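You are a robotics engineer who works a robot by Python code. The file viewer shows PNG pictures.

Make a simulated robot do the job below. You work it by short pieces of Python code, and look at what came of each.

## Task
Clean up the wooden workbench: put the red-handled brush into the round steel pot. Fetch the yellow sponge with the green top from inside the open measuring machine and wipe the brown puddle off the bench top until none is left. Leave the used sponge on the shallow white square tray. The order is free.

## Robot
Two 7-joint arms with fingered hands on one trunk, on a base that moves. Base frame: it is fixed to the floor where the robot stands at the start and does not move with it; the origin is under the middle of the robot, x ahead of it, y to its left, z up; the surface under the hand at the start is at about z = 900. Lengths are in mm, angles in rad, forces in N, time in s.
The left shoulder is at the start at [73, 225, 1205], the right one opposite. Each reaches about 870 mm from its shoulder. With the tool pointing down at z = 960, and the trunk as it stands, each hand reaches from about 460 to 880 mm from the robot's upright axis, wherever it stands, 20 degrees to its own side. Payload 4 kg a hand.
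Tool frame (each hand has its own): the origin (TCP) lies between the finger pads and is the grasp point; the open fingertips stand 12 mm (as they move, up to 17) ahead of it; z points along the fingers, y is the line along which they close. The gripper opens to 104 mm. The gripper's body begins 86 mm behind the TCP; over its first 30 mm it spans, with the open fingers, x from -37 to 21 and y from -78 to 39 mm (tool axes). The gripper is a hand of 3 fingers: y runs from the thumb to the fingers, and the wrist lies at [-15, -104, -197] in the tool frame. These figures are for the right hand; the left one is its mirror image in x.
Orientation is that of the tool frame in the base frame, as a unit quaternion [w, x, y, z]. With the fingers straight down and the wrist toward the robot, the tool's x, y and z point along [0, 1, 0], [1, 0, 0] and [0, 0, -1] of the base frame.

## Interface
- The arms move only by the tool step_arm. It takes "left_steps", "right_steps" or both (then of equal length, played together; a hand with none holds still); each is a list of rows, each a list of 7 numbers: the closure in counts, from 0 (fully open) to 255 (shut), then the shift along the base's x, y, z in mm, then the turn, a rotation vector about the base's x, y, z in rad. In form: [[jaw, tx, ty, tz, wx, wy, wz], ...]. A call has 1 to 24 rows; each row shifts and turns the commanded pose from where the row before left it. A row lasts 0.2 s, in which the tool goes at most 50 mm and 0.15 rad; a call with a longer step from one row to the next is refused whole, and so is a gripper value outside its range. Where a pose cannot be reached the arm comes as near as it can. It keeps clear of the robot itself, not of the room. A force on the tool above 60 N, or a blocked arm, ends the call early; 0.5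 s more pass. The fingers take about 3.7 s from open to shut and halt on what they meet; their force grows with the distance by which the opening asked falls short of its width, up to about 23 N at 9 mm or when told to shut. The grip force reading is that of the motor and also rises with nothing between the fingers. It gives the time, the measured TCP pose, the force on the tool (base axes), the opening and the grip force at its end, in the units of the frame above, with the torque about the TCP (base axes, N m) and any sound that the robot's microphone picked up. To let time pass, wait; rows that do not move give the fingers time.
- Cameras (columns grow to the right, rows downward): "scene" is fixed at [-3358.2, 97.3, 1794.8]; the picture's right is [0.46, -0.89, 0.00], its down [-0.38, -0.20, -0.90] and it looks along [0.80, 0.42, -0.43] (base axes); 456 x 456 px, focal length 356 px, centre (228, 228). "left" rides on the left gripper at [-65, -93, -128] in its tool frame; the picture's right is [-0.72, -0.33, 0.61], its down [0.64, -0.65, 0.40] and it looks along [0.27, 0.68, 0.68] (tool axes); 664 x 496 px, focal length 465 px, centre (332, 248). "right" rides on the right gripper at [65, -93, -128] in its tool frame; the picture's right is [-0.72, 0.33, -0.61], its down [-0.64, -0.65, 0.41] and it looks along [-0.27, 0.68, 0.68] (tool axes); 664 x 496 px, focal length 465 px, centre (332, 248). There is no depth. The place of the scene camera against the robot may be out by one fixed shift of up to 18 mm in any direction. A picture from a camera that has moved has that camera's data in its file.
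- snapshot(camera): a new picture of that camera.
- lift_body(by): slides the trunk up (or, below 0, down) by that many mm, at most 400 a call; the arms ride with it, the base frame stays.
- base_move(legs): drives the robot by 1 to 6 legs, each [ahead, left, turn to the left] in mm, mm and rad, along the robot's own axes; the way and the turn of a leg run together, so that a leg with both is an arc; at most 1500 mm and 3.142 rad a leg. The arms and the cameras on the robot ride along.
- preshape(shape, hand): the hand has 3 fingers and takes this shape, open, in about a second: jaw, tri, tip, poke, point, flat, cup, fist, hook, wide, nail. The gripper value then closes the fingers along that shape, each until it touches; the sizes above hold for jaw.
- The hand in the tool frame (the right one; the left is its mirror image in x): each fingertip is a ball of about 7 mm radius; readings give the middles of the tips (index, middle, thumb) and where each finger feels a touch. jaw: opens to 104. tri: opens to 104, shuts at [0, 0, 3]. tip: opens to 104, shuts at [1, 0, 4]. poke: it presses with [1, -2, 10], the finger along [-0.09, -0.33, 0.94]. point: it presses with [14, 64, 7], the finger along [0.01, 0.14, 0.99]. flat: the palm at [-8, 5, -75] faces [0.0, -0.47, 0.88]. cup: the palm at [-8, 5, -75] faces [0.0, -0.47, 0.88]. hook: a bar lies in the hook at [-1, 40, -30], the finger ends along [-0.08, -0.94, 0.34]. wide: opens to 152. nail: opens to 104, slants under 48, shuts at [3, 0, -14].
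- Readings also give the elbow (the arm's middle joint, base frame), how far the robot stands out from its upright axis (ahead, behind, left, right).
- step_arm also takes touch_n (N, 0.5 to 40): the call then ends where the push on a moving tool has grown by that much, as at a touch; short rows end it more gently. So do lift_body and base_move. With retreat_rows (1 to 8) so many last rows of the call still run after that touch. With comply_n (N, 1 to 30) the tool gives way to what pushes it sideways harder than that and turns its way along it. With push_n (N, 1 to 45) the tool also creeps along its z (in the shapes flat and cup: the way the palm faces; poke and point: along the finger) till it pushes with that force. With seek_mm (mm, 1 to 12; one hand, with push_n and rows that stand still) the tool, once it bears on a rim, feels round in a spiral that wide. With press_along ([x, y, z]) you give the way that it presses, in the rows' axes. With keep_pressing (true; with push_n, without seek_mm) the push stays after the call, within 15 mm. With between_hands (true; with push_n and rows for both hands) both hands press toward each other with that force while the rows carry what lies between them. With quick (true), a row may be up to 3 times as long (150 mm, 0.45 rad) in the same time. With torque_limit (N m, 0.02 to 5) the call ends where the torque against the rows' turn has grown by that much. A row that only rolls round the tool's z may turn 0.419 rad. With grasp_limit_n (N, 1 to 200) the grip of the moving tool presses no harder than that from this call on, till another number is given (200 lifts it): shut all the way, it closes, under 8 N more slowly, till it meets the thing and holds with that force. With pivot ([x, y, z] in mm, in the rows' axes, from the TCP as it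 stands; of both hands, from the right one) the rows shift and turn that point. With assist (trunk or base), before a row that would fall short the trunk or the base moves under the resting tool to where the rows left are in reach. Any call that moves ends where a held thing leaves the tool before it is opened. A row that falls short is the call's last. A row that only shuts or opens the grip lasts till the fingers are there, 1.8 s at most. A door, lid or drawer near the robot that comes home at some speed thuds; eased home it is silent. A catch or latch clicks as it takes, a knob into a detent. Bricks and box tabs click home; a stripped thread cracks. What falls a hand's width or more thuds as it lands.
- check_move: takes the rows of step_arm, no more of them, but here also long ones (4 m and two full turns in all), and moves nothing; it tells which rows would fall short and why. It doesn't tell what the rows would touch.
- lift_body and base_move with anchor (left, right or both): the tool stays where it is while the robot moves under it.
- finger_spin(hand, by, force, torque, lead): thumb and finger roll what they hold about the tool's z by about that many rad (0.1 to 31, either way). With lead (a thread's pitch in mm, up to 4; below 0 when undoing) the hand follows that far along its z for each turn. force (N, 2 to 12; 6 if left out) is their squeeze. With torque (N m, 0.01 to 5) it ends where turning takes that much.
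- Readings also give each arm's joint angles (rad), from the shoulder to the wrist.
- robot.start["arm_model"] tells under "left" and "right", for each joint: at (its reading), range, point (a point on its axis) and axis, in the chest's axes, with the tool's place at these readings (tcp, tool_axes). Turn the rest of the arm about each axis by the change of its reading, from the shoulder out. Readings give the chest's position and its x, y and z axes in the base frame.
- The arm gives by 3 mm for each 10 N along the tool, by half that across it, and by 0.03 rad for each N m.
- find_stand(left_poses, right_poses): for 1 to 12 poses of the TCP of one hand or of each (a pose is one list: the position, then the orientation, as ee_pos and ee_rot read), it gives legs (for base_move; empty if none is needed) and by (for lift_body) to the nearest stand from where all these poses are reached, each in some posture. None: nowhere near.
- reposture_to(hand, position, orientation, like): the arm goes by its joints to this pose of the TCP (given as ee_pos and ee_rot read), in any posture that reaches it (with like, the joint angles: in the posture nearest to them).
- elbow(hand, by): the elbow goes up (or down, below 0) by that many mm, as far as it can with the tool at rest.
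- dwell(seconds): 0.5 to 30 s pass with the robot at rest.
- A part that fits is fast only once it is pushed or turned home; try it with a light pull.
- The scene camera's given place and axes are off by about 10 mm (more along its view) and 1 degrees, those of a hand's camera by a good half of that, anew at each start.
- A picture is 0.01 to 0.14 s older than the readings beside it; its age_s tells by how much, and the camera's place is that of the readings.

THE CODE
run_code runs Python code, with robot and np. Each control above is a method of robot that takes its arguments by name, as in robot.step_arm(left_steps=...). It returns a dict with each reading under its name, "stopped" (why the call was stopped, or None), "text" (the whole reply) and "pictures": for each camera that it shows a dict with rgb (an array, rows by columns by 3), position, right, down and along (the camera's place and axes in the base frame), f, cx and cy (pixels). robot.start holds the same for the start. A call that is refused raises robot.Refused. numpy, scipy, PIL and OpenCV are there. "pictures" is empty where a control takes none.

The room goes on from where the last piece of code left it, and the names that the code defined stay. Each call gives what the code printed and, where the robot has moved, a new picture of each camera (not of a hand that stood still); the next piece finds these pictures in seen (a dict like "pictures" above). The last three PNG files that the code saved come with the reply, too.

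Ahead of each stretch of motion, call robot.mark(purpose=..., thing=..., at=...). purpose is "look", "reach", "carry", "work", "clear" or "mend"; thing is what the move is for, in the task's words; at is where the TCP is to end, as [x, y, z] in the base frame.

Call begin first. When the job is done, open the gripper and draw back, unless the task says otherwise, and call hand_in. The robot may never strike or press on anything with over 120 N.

Request:
begin()

```text
The code runs in /workdir/runs/start0.
time_s: 0.0
left_ee_pos: [412.9, 452.5, 1292.4]
left_ee_rot: [0.001, 0.707, 0.707, -0.001]
left_wrist_force: [-0.6, -0.4, 0.2]
left_wrist_torque: [0.0, 0.02, -0.04]
left_gripper_width: 103.7
left_finger_force: 0.1
left_shape: jaw
left_fingertips: [[-6.3, 57.6, 3.4], [11.1, 59.1, 4.2], [-0.2, -58.4, 2.3]]
left_joint angles: [0.159, 1.653, 0.719, 1.819, 1.672, -1.775, 0.34]
left_elbow: [102.2, 540.8, 1257.1]
right_ee_pos: [596.8, 49.4, 1241.6]
right_ee_rot: [-0.001, 0.707, 0.708, -0.001]
right_wrist_force: [0.2, -0.3, -0.2]
right_wrist_torque: [-0.03, 0.02, 0.0]
right_gripper_width: 104.0
right_finger_force: 0.0
right_shape: jaw
right_fingertips: [[5.9, 58.1, 2.9], [-11.8, 59.1, 4.4], [-0.2, -59.2, 2.3]]
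right_joint angles: [1.831, 0.606, -1.08, 1.464, -1.885, 1.658, -1.937]
right_elbow: [387.6, -255.7, 1339.9]
trunk travel left (down, up): [-619.0, 321.0]
robot x, y, heading: [-0.9, -1.3, -0.0]
stands out: [674.0, 305.0, 606.0, 323.0]
chest position: [3.5, 2.9, 1203.7]
chest axes: [[1.0, 0.0, -0.0023], [0.0, 1.0, -0.002], [0.0023, 0.002, 1.0]]
at 0 s; pictures: scene, right, left
```

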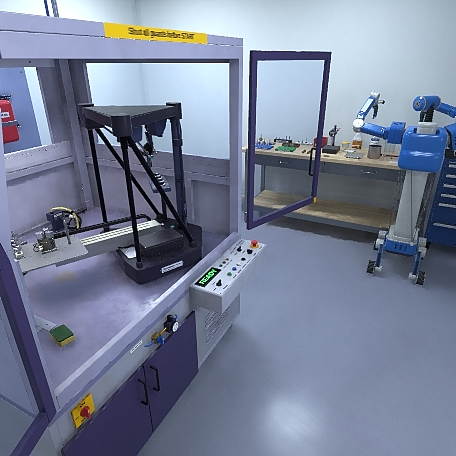

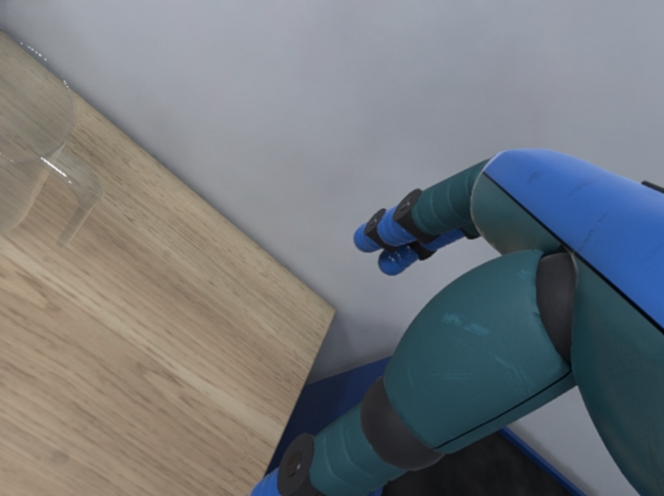

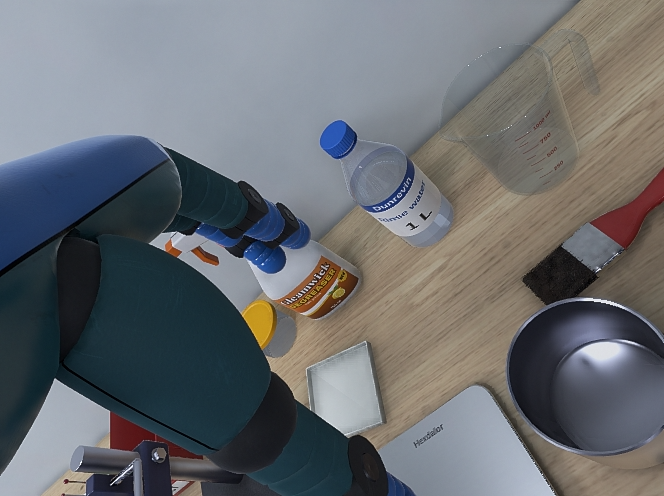

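```python
from PIL import Image
import cv2, json
print(robot.start.keys())
P=robot.start['pictures']
for k,v in P.items():
    print(k,{a:(np.round(b,4).tolist() if a!='rgb' else b.shape) for a,b in v.items()})
print(robot.start['arm_model'])
im=Image.fromarray(P['scene']['rgb'])
im.resize((1368,1368),Image.LANCZOS).save('s.png')
im.crop((230,70,456,296)).resize((1356,1356),Image.LANCZOS).save('s2.png')
Image.fromarray(P['left']['rgb']).resize((1328,992),Image.LANCZOS).save('l.png')
```

```text
dict_keys(['stopped', 'text', 'time_s', 'left_ee_pos', 'left_ee_rot', 'left_wrist_force', 'left_wrist_torque', 'left_gripper_width', 'left_finger_force', 'left_shape', 'left_fingertips', 'left_joint angles', 'left_elbow', 'right_ee_pos', 'right_ee_rot', 'right_wrist_force', 'right_wrist_torque', 'right_gripper_width', 'right_finger_force', 'right_shape', 'right_fingertips', 'right_joint angles', 'right_elbow', 'trunk travel left (down, up)', 'robot x, y, heading', 'stands out', 'chest position', 'chest axes', 'pictures', 'arm_model'])
scene {'position': [-3358.2, 97.3, 1794.8], 'right': [0.4606, -0.8876, 0.0], 'down': [-0.38, -0.1972, -0.9037], 'along': [0.8021, 0.4163, -0.4281], 'f': 356.5, 'cx': 228.0, 'cy': 228.0, 'age_s': 0.104, 'rgb': (456, 456, 3)}
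right {'position': [504.8, 113.8, 1370.4], 'right': [0.3266, -0.7179, 0.6147], 'down': [-0.6521, -0.642, -0.4032], 'along': [0.6841, -0.2691, -0.678], 'f': 465.0, 'cx': 332.0, 'cy': 248.0, 'age_s': 0.032, 'rgb': (496, 664, 3)}
left {'position': [320.9, 387.0, 1422.5], 'right': [-0.3258, -0.7194, -0.6134], 'down': [-0.6526, 0.6406, -0.4047], 'along': [0.6841, 0.2685, -0.6781], 'f': 465.0, 'cx': 332.0, 'cy': 248.0, 'age_s': 0.016, 'rgb': (496, 664, 3)}
{'left': {'at': [0.15882, 1.65265, 0.71873, 1.81793, 1.67168, -1.7757, 0.34034], 'range': [[-1.15192, 2.96706], [-0.40143, 2.56563], [-2.56563, 2.56563], [0.03491, 2.51327], [-2.86234, 2.86234], [-2.00713, 2.00713], [-3.00197, 3.00197]], 'point': [[67.3, 152.6, 1.3], [70.6, 222.5, 1.7], [73.8, 318.1, 10.0], [100.6, 538.5, 52.3], [169.0, 533.1, 134.0], [302.2, 461.5, 290.5], [335.4, 461.6, 246.7]], 'axis': [[0.0007, -0.9547, -0.2975], [0.9871, -0.047, 0.1532], [-0.034, -0.9957, -0.0864], [0.7678, 0.0293, -0.64], [-0.612, 0.3291, -0.7192], [-0.2659, -0.942, -0.2047], [-0.6047, -0.0024, 0.7965]], 'slides': [False, False, False, False, False, False, False], 'tcp': [407.3, 447.0, 93.6], 'tool_axes': [[0.0001, 1.0, 0.0031], [1.0, -0.0001, 0.0036], [0.0036, 0.0031, -1.0]]}, 'right': {'at': [1.83155, 0.60615, -1.07949, 1.46433, -1.88496, 1.65771, -1.93697], 'range': [[-1.15192, 2.96706], [-0.40143, 2.56563], [-2.56563, 2.56563], [0.03491, 2.51327], [-2.86234, 2.86234], [-2.00713, 2.00713], [-3.00197, 3.00197]], 'point': [[67.3, -157.4, 0.7], [87.2, -219.8, 25.5], [175.6, -240.5, 56.7], [385.8, -260.2, 137.3], [436.6, -174.5, 175.7], [486.9, 27.7, 238.3], [520.2, 27.9, 194.5]], 'axis': [[-0.0007, -0.9559, 0.2936], [0.2599, -0.2837, -0.923], [0.9206, -0.2159, 0.3255], [-0.3667, -0.1907, 0.9106], [0.2315, 0.9293, 0.2878], [-0.7437, 0.3598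, -0.5634], [0.6047, 0.0026, -0.7965]], 'slides': [False, False, False, False, False, False, False], 'tcp': [592.1, 43.5, 41.5], 'tool_axes': [[-0.0001, 1.0, 0.0031], [1.0, 0.0001, 0.0036], [0.0036, 0.0031, -1.0]]}}
at 0 s; pictures: s.png, s2.png, l.png
```

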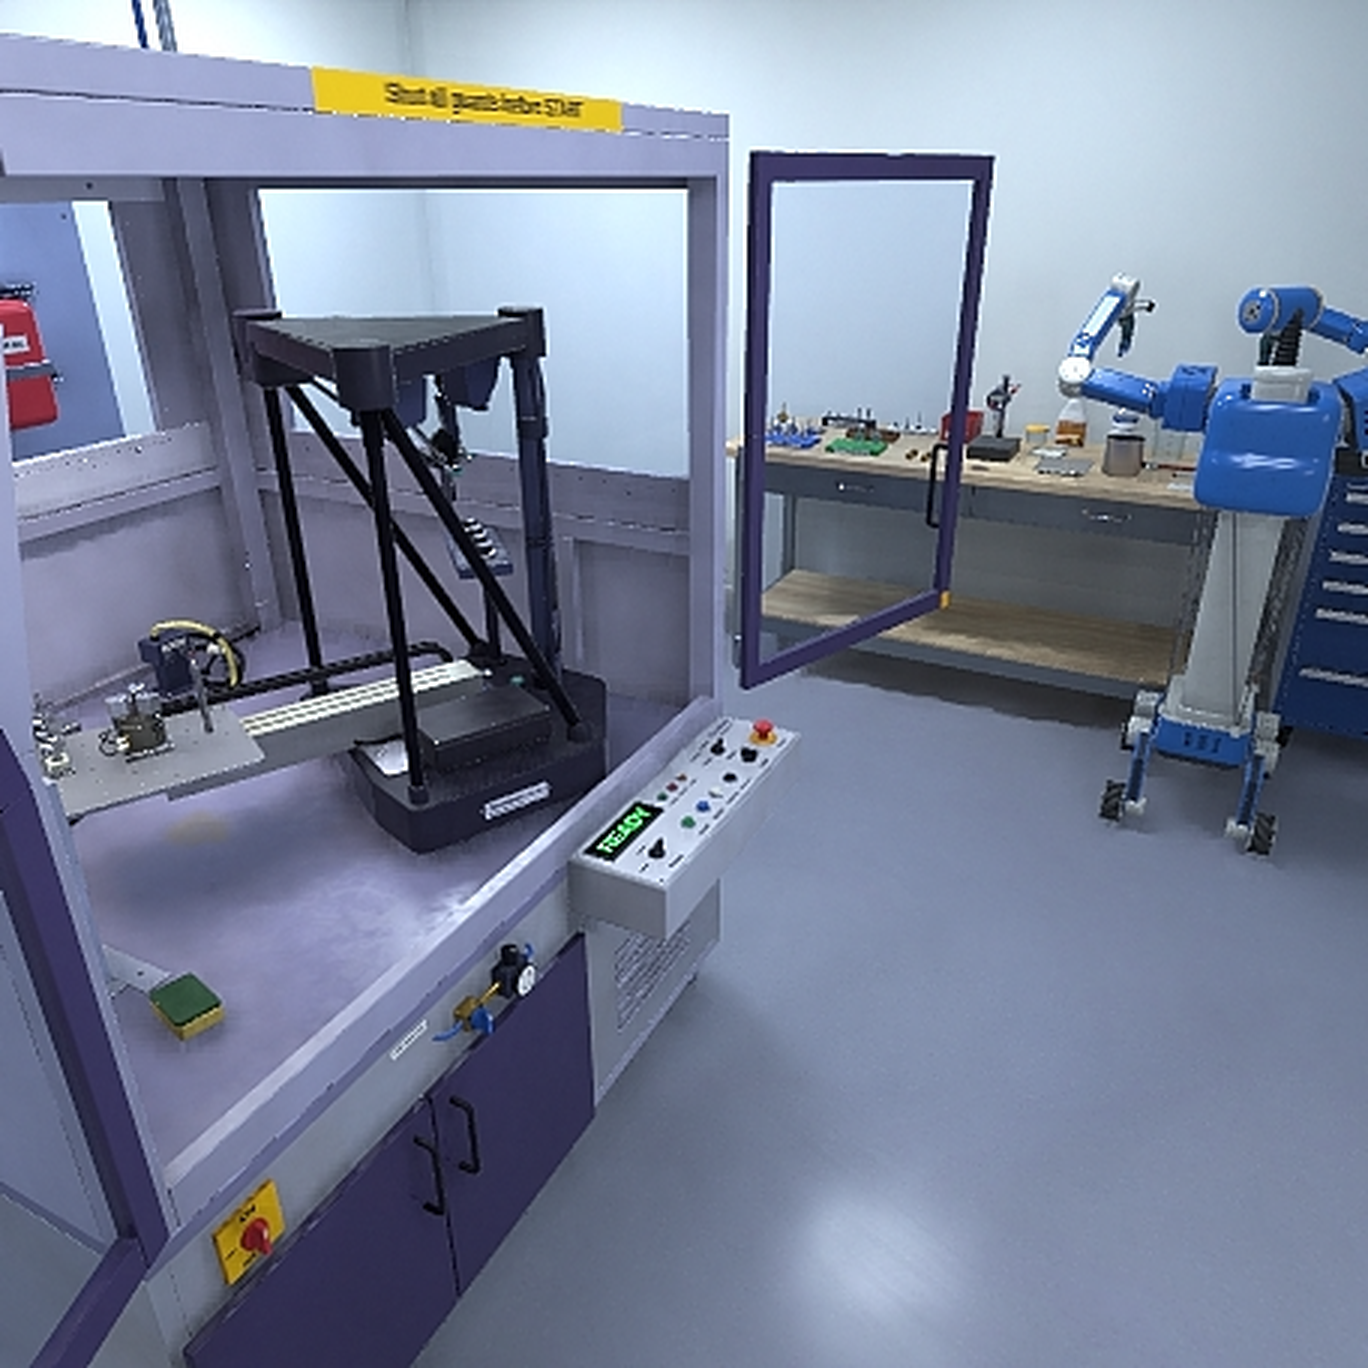

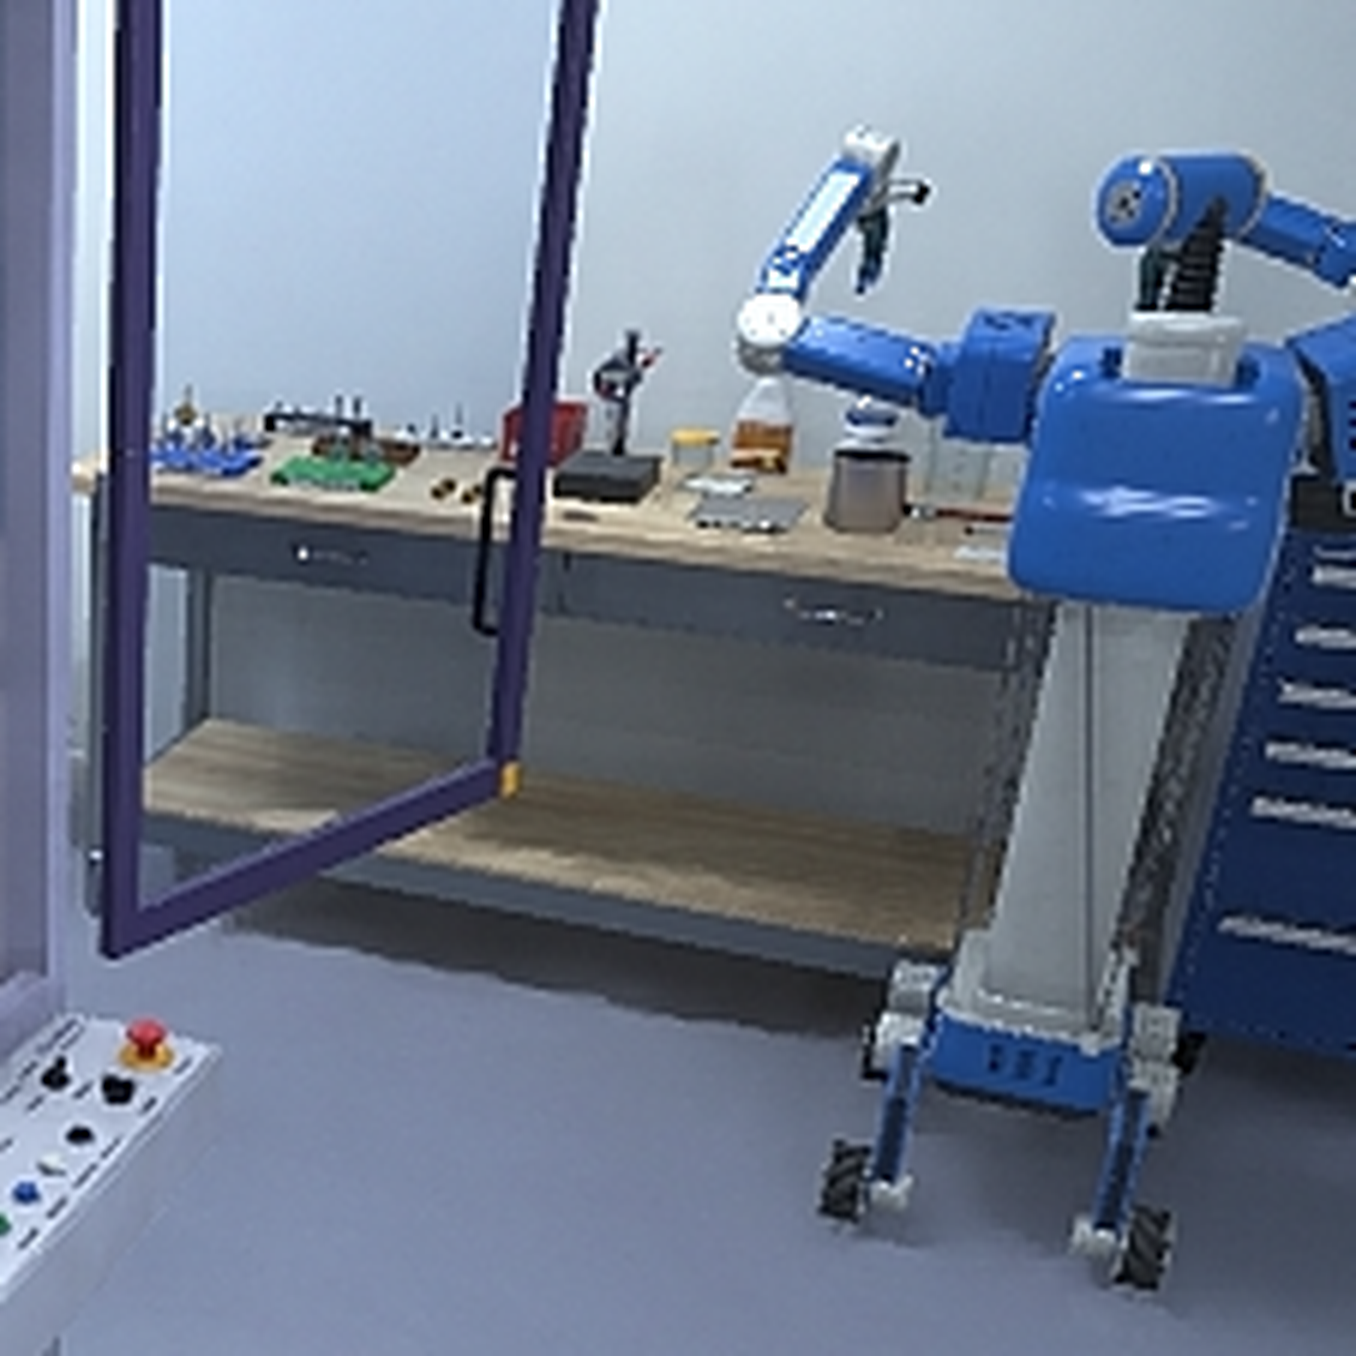

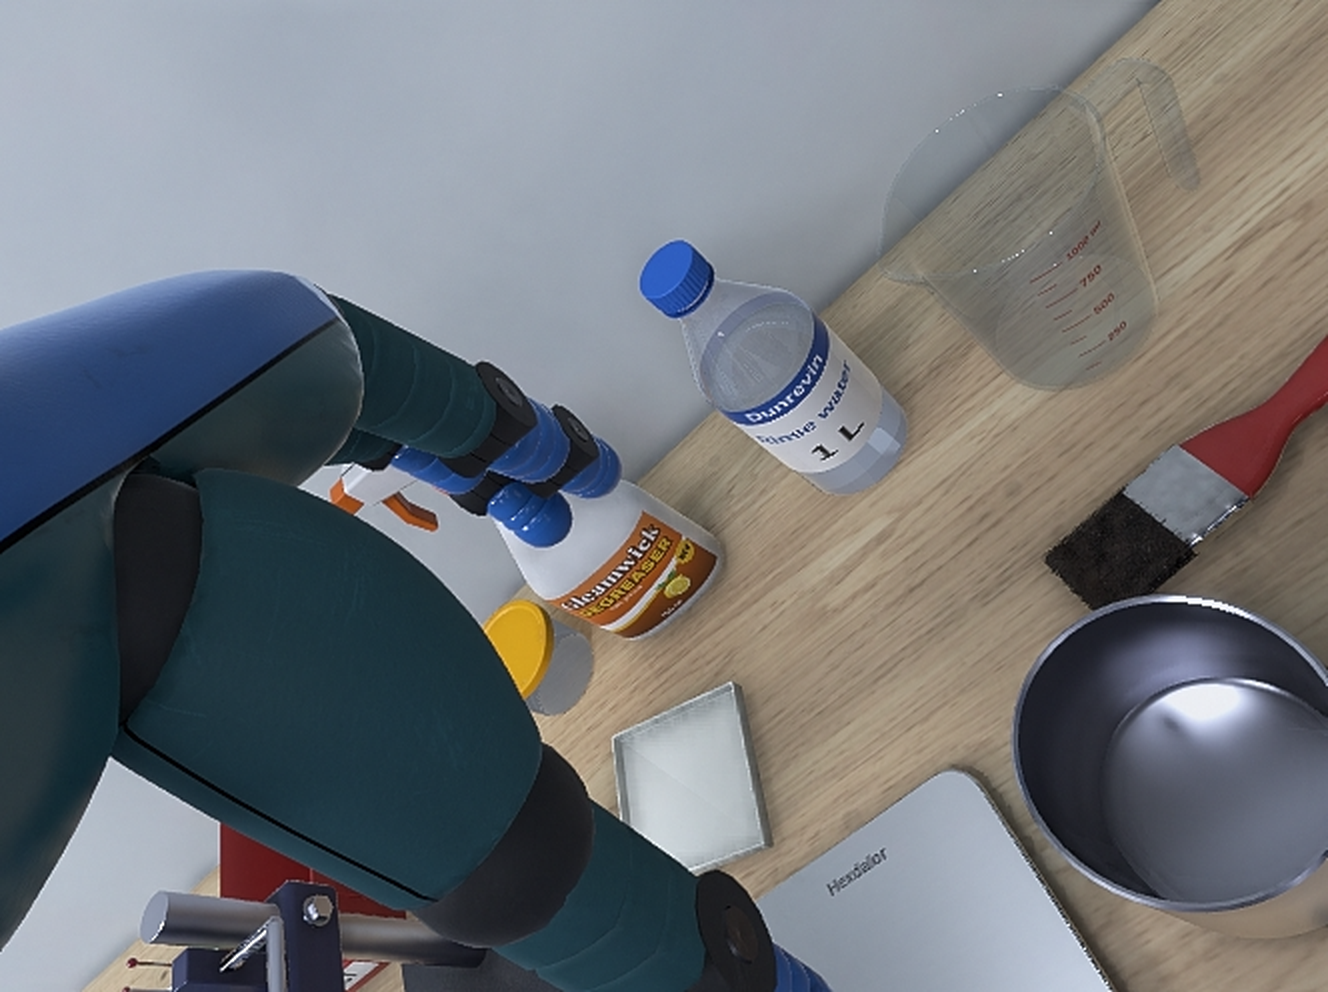

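```python
from scipy.spatial.transform import Rotation as Rot
np.set_printoptions(precision=1,suppress=True)
def ray(c,u,v):
    d=np.array(c['along'])+np.array(c['right'])*(u-c['cx'])/c['f']+np.array(c['down'])*(v-c['cy'])/c['f']
    return np.array(c['position'],float),d/np.linalg.norm(d)
def onz(c,u,v,z):
    p,d=ray(c,u,v); return p+d*(z-p[2])/d[2]
def onax(c,u,v,ax,val):
    p,d=ray(c,u,v); return p+d*(val-p[ax])/d[ax]
def proj(c,X):
    d=np.array(X,float)-np.array(c['position']); z=d@np.array(c['along'])
    return np.stack([c['cx']+c['f']*(d@np.array(c['right']))/z,c['cy']+c['f']*(d@np.array(c['down']))/z],-1)
def tri(obs):
    A=np.zeros((3,3));b=np.zeros(3);rs=[]
    for c,u,v in obs:
        p,d=ray(c,u,v);M=np.eye(3)-np.outer(d,d);A+=M;b+=M@p;rs.append((p,M))
    X=np.linalg.solve(A,b);return X,[round(float(np.linalg.norm(M@(X-p))),1) for p,M in rs]
def q2R(q): return Rot.from_quat([q[1],q[2],q[3],q[0]])
def R2q(R):
    q=R.as_quat(); return [float(q[3]),float(q[0]),float(q[1]),float(q[2])]
def ortho(c,z,x0,x1,y0,y1,s=2,name='o.png',grid=50):
    # image: up = +x, left = +y
    xs=np.arange(x1,x0,-1/s); ys=np.arange(y1,y0,-1/s)
    X,Y=np.meshgrid(xs,ys,indexing='ij')
    W=np.stack([X,Y,np.full_like(X,z)],-1)
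    uv=proj(c,W).astype(np.float32)
    dep=(W-np.array(c['position']))@np.array(c['along'])
    uv[dep<=0]=-10
    o=cv2.remap(c['rgb'],uv[...,0]-0.5,uv[...,1]-0.5,cv2.INTER_CUBIC)
    if grid:
        o2=o.copy()
        for x in range(int(np.ceil(x0/grid))*grid,int(x1)+1,grid):
            r=int((x1-x)*s); cv2.line(o2,(0,r),(o.shape[1],r),(0,255,255),1); cv2.putText(o,str(x),(2,r-2),0,0.45,(255,0,255),1);cv2.putText(o2,str(x),(2,r-2),0,0.45,(255,0,255),1)
        for y in range(int(np.ceil(y0/grid))*grid,int(y1)+1,grid):
            r=int((y1-y)*s); cv2.line(o2,(r,0),(r,o.shape[0]),(0,255,255),1); cv2.putText(o,str(y),(r+2,12),0,0.45,(255,0,255),1);cv2.putText(o2,str(y),(r+2,12),0,0.45,(255,0,255),1)
        o=cv2.addWeighted(o,0.7,o2,0.3,0)
    if name: Image.fromarray(o).save(name)
    return o
def crop(c,box,k,name):
    im=Image.fromarray(c['rgb']).crop(box); im.resize((im.width*k,im.height*k),Image.LANCZOS).save(name)
S0,L0,R0=P['scene'],P['left'],P['right']
ortho(L0,900,300,1150,-100,1000,1.2,'o1.png')
ortho(R0,900,300,1150,-500,600,1.2,'o2.png')
for n,(u,v) in dict(puddle=(580,515),potbase=(865,532),edge1=(560,535),edge2=(1000,585),edge0=(150,490),tray=(718,485),paper=(985,552),brush=(970,514),granite=(605,502)).items():
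    print(n,onz(S0,230+u/6,70+v/6,900))
for n,(u,v) in dict(w1=(1112,820),w2=(1262,853),foot=(692,985),benchleg=(1178,720)).items():
    print(n,onz(S0,u/3,v/3,0))
for z in (700,750,800,850,900): print(z,[onz(S0,u/3,v/3,z) for u,v in [(149,993),(187,972),(222,1001),(180,1027)]])
```

```text
puddle [315.3 865.8 900. ]
potbase [417.7 419.  900. ]
edge1 [165.2 863.  900. ]
edge2 [174.  194.4 900. ]
edge0 [ 144.5 1589.8  900. ]
tray [650.5 698.  900. ]
paper [371.8 231.4 900. ]
brush [629.4 275.8 900. ]
granite [428.3 849.2 900. ]
w1 [-257.5  216.3    0. ]
w2 [-242.8 -200.     0. ]
foot [-1520.9  1028.7     0. ]
benchleg [564.2  96.1   0. ]
700 [array([-2624.5,  1373.4,   700. ]), array([-2566.2,  1362. ,   700. ]), array([-2586.6,  1263.4,   700. ]), array([-2651.9,  1273.5,   700. ])]
750 [array([-2658. ,  1315.1,   750. ]), array([-2602.4,  1304.3,   750. ]), array([-2621.8,  1210.1,   750. ]), array([-2684.1,  1219.8,   750. ])]
800 [array([-2691.5,  1256.8,   800. ]), array([-2638.6,  1246.5,   800. ]), array([-2657.1,  1156.9,   800. ]), array([-2716.4,  1166.1,   800. ])]
850 [array([-2725. ,  1198.6,   850. ]), array([-2674.7,  1188.7,   850. ]), array([-2692.3,  1103.6,   850. ]), array([-2748.7,  1112.4,   850. ])]
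900 [array([-2758.5,  1140.3,   900. ]), array([-2710.9,  1131. ,   900. ]), array([-2727.6,  1050.4,   900. ]), array([-2780.9,  1058.7,   900. ])]
at 0 s; pictures: o1.png, o2.png
```

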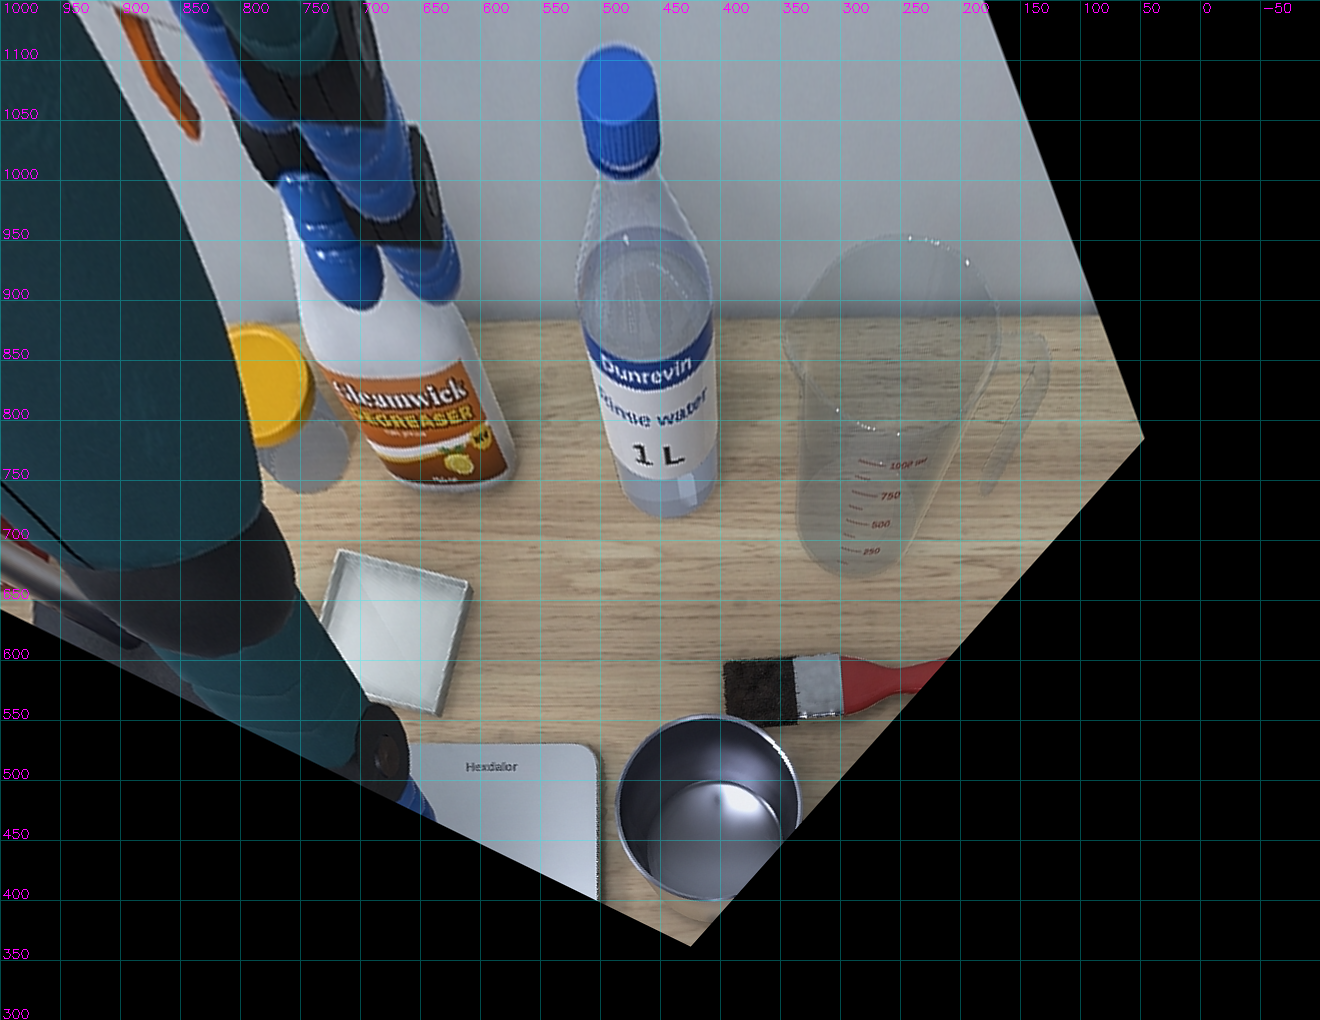

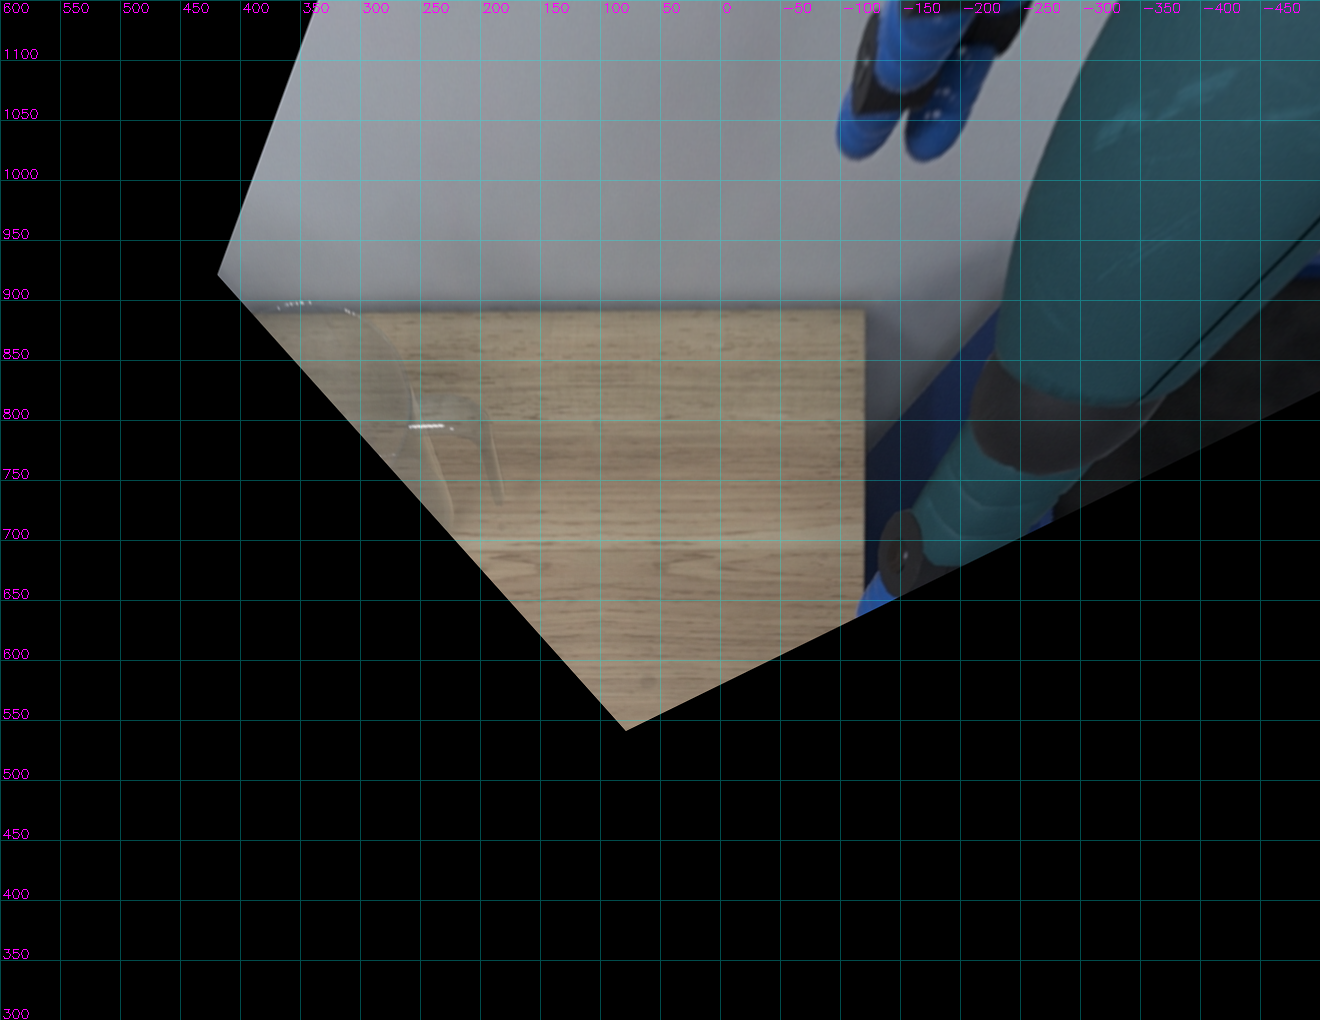

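```python
last=dict(robot.start)
def upd(r):
    global last
    for k,v in r.items():
        if k!='pictures': last[k]=v
    return r
def pose(h): return np.array(last[h+'_ee_pos'],float), q2R(last[h+'_ee_rot'])
def show(r,h):
    print('t',r.get('time_s'),'stopped',r['stopped'])
    for k in ('ee_pos','ee_rot','wrist_force','wrist_torque','gripper_width','finger_force','fingertips','joint angles','elbow'): print('  ',k,r.get(h+'_'+k))
    for k in r:
        if 'touch' in k or 'sound' in k or k in('robot x, y, heading','stands out','chest position'): print('  ',k,r[k])
def cnt(w): return float(np.clip(255*(1-w/104),0,255))
from scipy.spatial.transform import Slerp
from scipy.interpolate import PchipInterpolator
def plan(p0,Ra,wps,g0,g1=None,vmax=42,wmax=0.125,n=None,ease=True,gspan=(0,1)):
    """smooth path through waypoints [(p,R),...] -> rows"""
    if g1 is None: g1=g0
    ps=[np.array(p0,float)]+[np.array(w[0],float) for w in wps]; Rs=[Ra]+[w[1] for w in wps]
    d=[max(np.linalg.norm(ps[i+1]-ps[i])/vmax,(Rs[i+1]*Rs[i].inv()).magnitude()/wmax,1e-3) for i in range(len(wps))]
    s=np.r_[0,np.cumsum(d)]
    fp=PchipInterpolator(s,np.array(ps)); fr=Slerp(s,Rot.concatenate(Rs))
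    N=n or max(1,int(np.ceil(s[-1])))
    while True:
        w=np.ones(N)
        if ease and N>=3: w[0]=w[-1]=0.45
        if ease and N>=7: w[1]=w[-2]=0.8
        t=np.r_[0,np.cumsum(w)]/w.sum()*s[-1]; t[-1]=s[-1]; t=np.minimum(t,s[-1])
        Pp=fp(t);RR=fr(t)
        dp=np.diff(Pp,axis=0); dr=(RR[1:]*RR[:-1].inv()).as_rotvec()
        if np.linalg.norm(dp,axis=1).max()<=min(49.5,vmax*1.15) and np.linalg.norm(dr,axis=1).max()<=min(0.148,wmax*1.15): break
        N+=1
    gs=[g0+(g1-g0)*np.clip(((i+1)/N-gspan[0])/(gspan[1]-gspan[0]),0,1) for i in range(N)]
    return [[float(gs[i])]+dp[i].tolist()+dr[i].tolist() for i in range(N)]
G={'left':0,'right':0}
def go(h,wps,g=None,kw={},**k):
    p,R=pose(h); rows=plan(p,R,wps,G[h],g,**k)
    for i in range(0,len(rows),24):
        r=upd(robot.step_arm(**{h+'_steps':rows[i:i+24]},**kw))
        G[h]=rows[i:i+24][-1][0]
        if r['stopped']: break
    return r
DOWN=Rot.from_matrix(np.array([[0,1,0],[1,0,0],[0,0,-1]]).T)
def rx(a): return Rot.from_euler('x',a,degrees=True)
def ry(a): return Rot.from_euler('y',a,degrees=True)
def rz(a): return Rot.from_euler('z',a,degrees=True)
def chk(h,wps):
    p,R=pose(h); rows=[]
    for q,Q in wps:
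        rows.append([G[h]]+(np.array(q)-p).tolist()+(Q*R.inv()).as_rotvec().tolist()); p=np.array(q,float);R=Q
    r=robot.check_move(**{h+'_steps':rows}); print(r['text']); return r
r=chk('left',[([575,215,1020],rx(12)*DOWN),([585,228,913],rx(12)*DOWN),([570,235,1080],rx(5)*DOWN),([445,320,1190],rx(-48)*DOWN),([443,352,1050],rx(-45)*DOWN)])
crop(L0,(500,150,664,330),7,'c.png')
```

```text
every row is in reach
left fingertips at the last pose, as now bent (base frame): [[500.0, 344.0, 1054.0], [501.0, 355.0, 1041.0], [383.0, 349.0, 1050.0]]
at 0 s; pictures: scene, c.png
```

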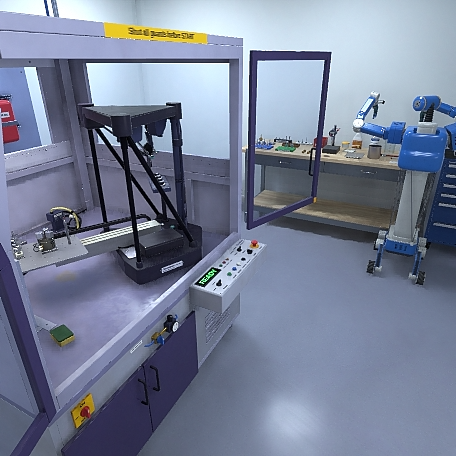

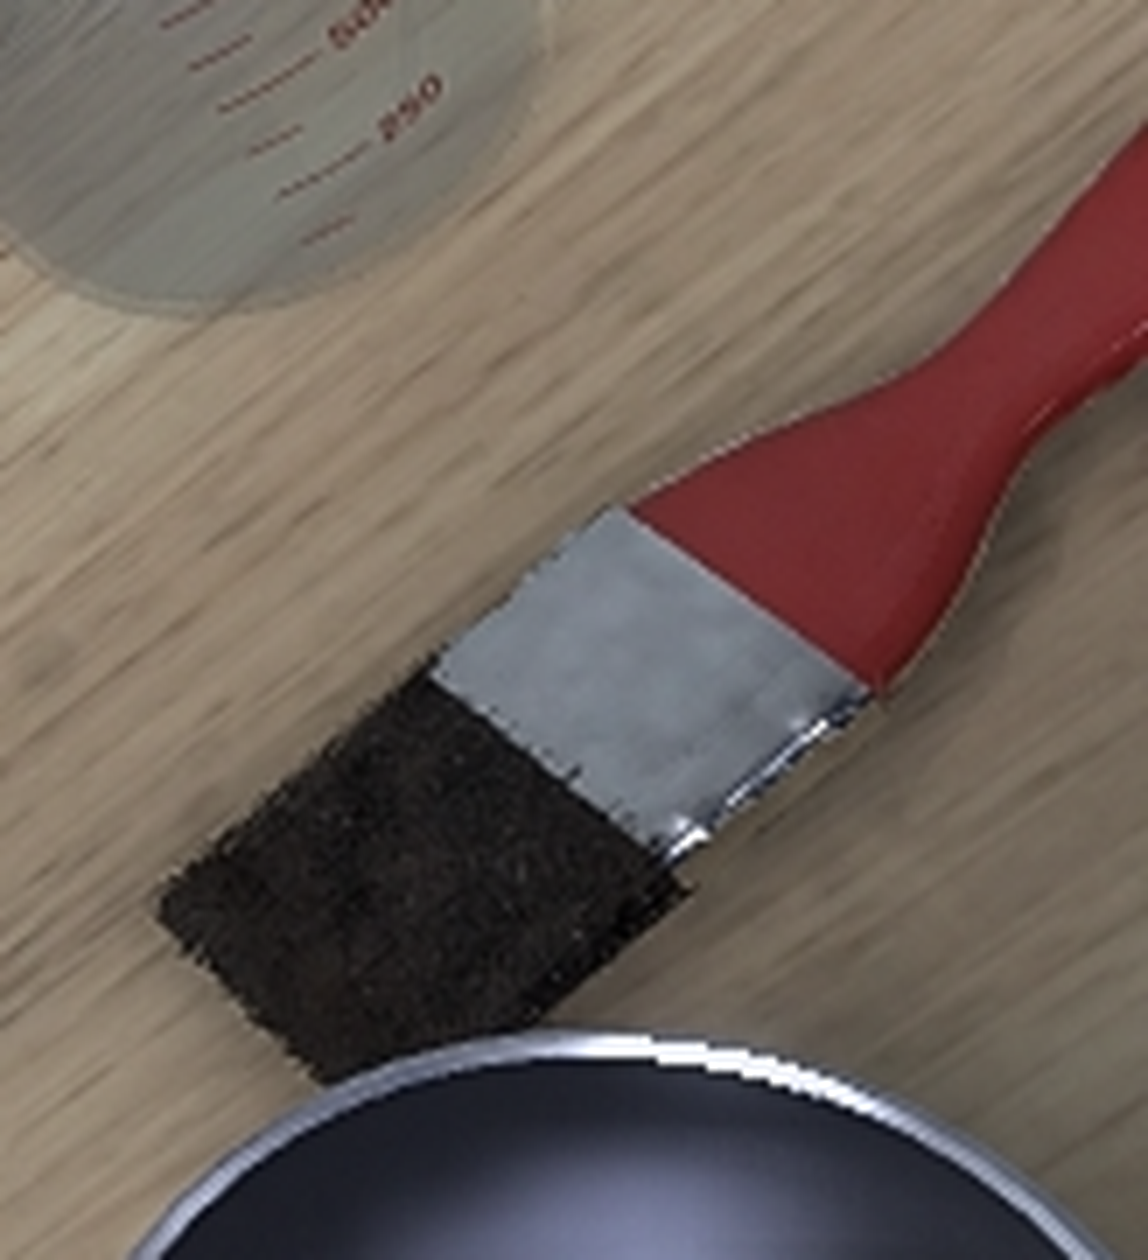

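```python
robot.mark(purpose="reach",thing="red-handled brush",at=[578,228,913])
r=go('left',[([545,265,1140],DOWN),([572,228,1010],DOWN)],cnt(60))
show(r,'left'); print(r['text'])
```

```text
t 3.5 stopped None
   ee_pos [572.0, 226.0, 1012.7]
   ee_rot [0.0, 0.707, 0.707, 0.0]
   wrist_force [-0.6, 0.7, -0.1]
   wrist_torque [-0.01, 0.03, 0.0]
   gripper_width 59.6
   finger_force 0.0
   fingertips [[-5.8, 36.9, 4.4], [11.0, 37.9, 3.5], [-0.4, -36.6, 3.4]]
   joint angles [-1.035, 2.555, 0.878, 1.936, 1.246, -0.661, 1.339]
   elbow [252.2, 417.3, 1375.8]
   robot x, y, heading [-0.9, -1.3, -0.0]
   stands out [674.0, 304.0, 498.0, 323.0]
   chest position [3.3, 1.0, 1202.8]
time_s: 3.5
left_ee_pos: [572.0, 226.0, 1012.7]
left_ee_rot: [0.0, 0.707, 0.707, 0.0]
left_wrist_force: [-0.6, 0.7, -0.1]
left_wrist_torque: [-0.01, 0.03, 0.0]
left_gripper_width: 59.6
left_finger_force: 0.0
left_shape: jaw
left_fingertips: [[-5.8, 36.9, 4.4], [11.0, 37.9, 3.5], [-0.4, -36.6, 3.4]]
left_joint angles: [-1.035, 2.555, 0.878, 1.936, 1.246, -0.661, 1.339]
left_elbow: [252.2, 417.3, 1375.8]
right_ee_pos: [596.5, 49.1, 1241.9]
right_ee_rot: [-0.001, 0.707, 0.708, -0.001]
right_wrist_force: [-0.6, -0.2, 0.7]
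right_wrist_torque: [0.0, -0.02, 0.03]
right_gripper_width: 104.0
right_finger_force: 0.2
right_shape: jaw
right_fingertips: [[5.9, 58.1, 2.9], [-11.8, 59.1, 4.4], [-0.2, -59.2, 2.3]]
right_joint angles: [1.834, 0.604, -1.08, 1.463, -1.883, 1.66, -1.937]
right_elbow: [385.7, -255.3, 1340.4]
left joints allow a turn about the tool's z of: [0.349, -0.175]
trunk travel left (down, up): [-619.0, 321.0]
robot x, y, heading: [-0.9, -1.3, -0.0]
stands out: [674.0, 304.0, 498.0, 323.0]
chest position: [3.3, 1.0, 1202.8]
chest axes: [[1.0, 0.0, -0.0027], [0.0, 1.0, -0.0011], [0.0027, 0.0011, 1.0]]
at 3 s; pictures: scene, left
```

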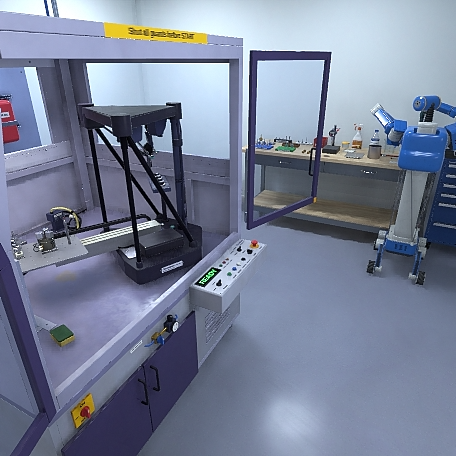

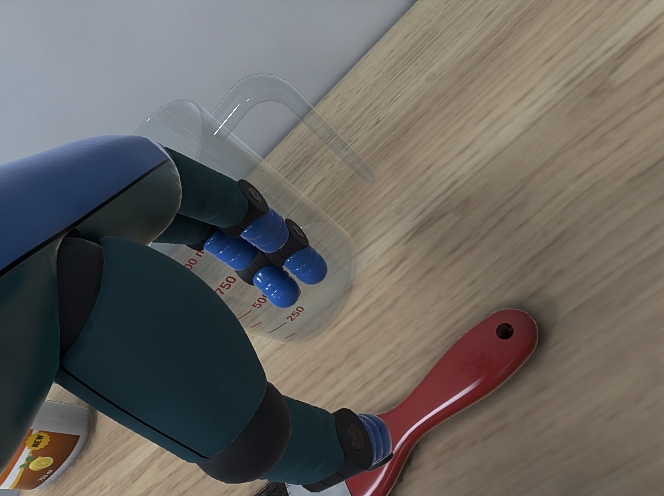

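```python
L1=seen['left']
a=ortho(L0,912,500,680,130,420,4,None,20); b=ortho(L1,912,500,680,130,420,4,None,20)
Image.fromarray(np.vstack([a,b])).save('o1.png')
# bench height by wood grain
def hp(o):
    g=cv2.cvtColor(o,cv2.COLOR_RGB2GRAY).astype(np.float32); return cv2.GaussianBlur(g,(0,0),1)-cv2.GaussianBlur(g,(0,0),6)
for z in range(888,914,3):
    A=hp(ortho(L0,z,630,720,170,230,1,None,0)); B=hp(ortho(L1,z,610,740,150,250,1,None,0))
    A=A[:55,:40]
    m=cv2.matchTemplate(B,A,cv2.TM_CCOEFF_NORMED); _,mx,_,loc=cv2.minMaxLoc(m); print(z,round(mx,2),loc[0]-20,loc[1]-20)
print(tri([(L0,500+410/7,150+105/7),(L1,295.5,313.5)]))
print(onz(L0,578,2,900),onz(L1,415,2,900),onz(L1,265,157,900))
```

```text
888 0.92 -8 2
891 0.97 -7 3
894 0.95 -5 3
897 0.95 -4 4
900 0.96 -2 4
903 0.95 0 5
906 0.94 1 5
909 0.93 3 6
912 0.86 4 6
(array([662.2, 282.5, 938.1]), [1.9, 1.9])
[888.8  88.2 900. ] [883.2  78.2 900. ] [880.8 276.4 900. ]
at 3 s; pictures: o1.png
```

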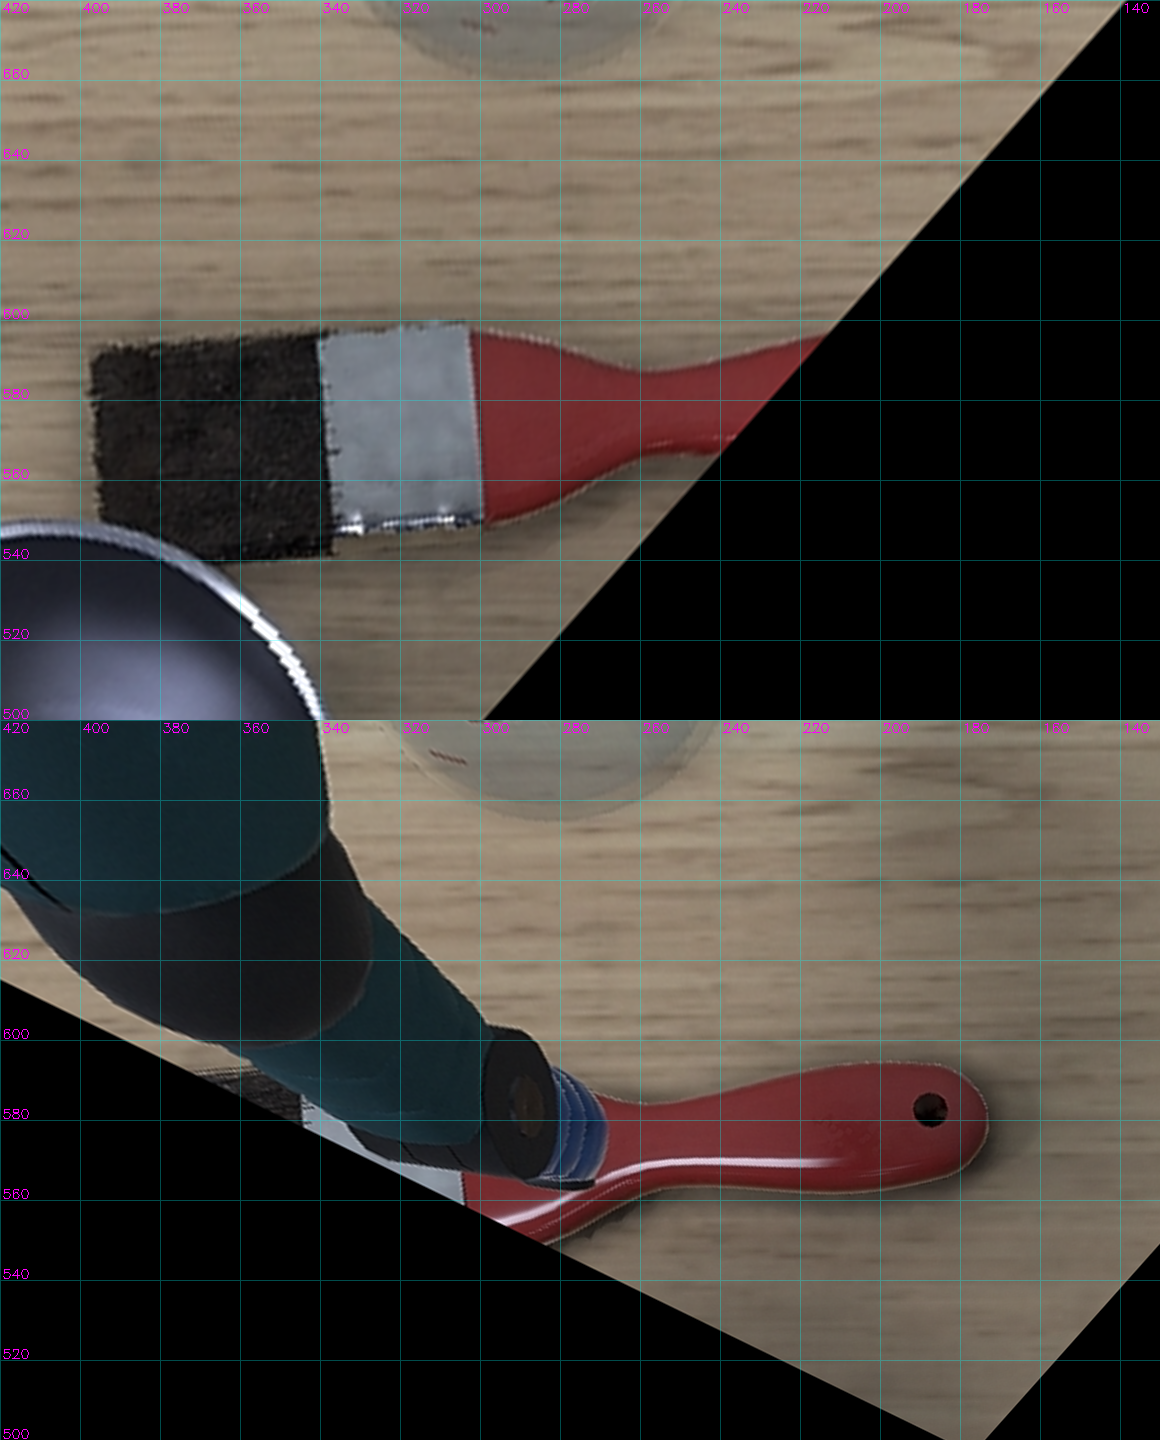

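```python
p,R=pose('left')
for t in last['left_fingertips']: print(proj(L1,p+R.apply(t)))
crop(L1,(230,200,410,490),4,'c.png')
RG=rz(4)*DOWN
r=chk('left',[([577,213,913],RG),([565,225,1060],rx(-10)*RG),([445,305,1195],rx(-60)*DOWN),([443,335,1055],rx(-55)*DOWN)])
crop(seen['scene'],(345,125,405,170),18,'c2.png')
```

```text
[320.  263.6]
[289.9 286.1]
[378.6 433.9]
left hand would fall short: row 1, 2 (row 1: joint 1, 2 at its end (1 is at the shoulder); short by 79.0 mm and 0.052 rad; another posture of the arm reaches the last pose; with assist the robot looks for a place from which the rows are in reach)
left fingertips at the last pose, as now bent (base frame): [[479.0, 329.0, 1057.0], [479.0, 338.0, 1043.0], [405.0, 333.0, 1053.0]]
at 3 s; pictures: scene, c.png, c2.png
```

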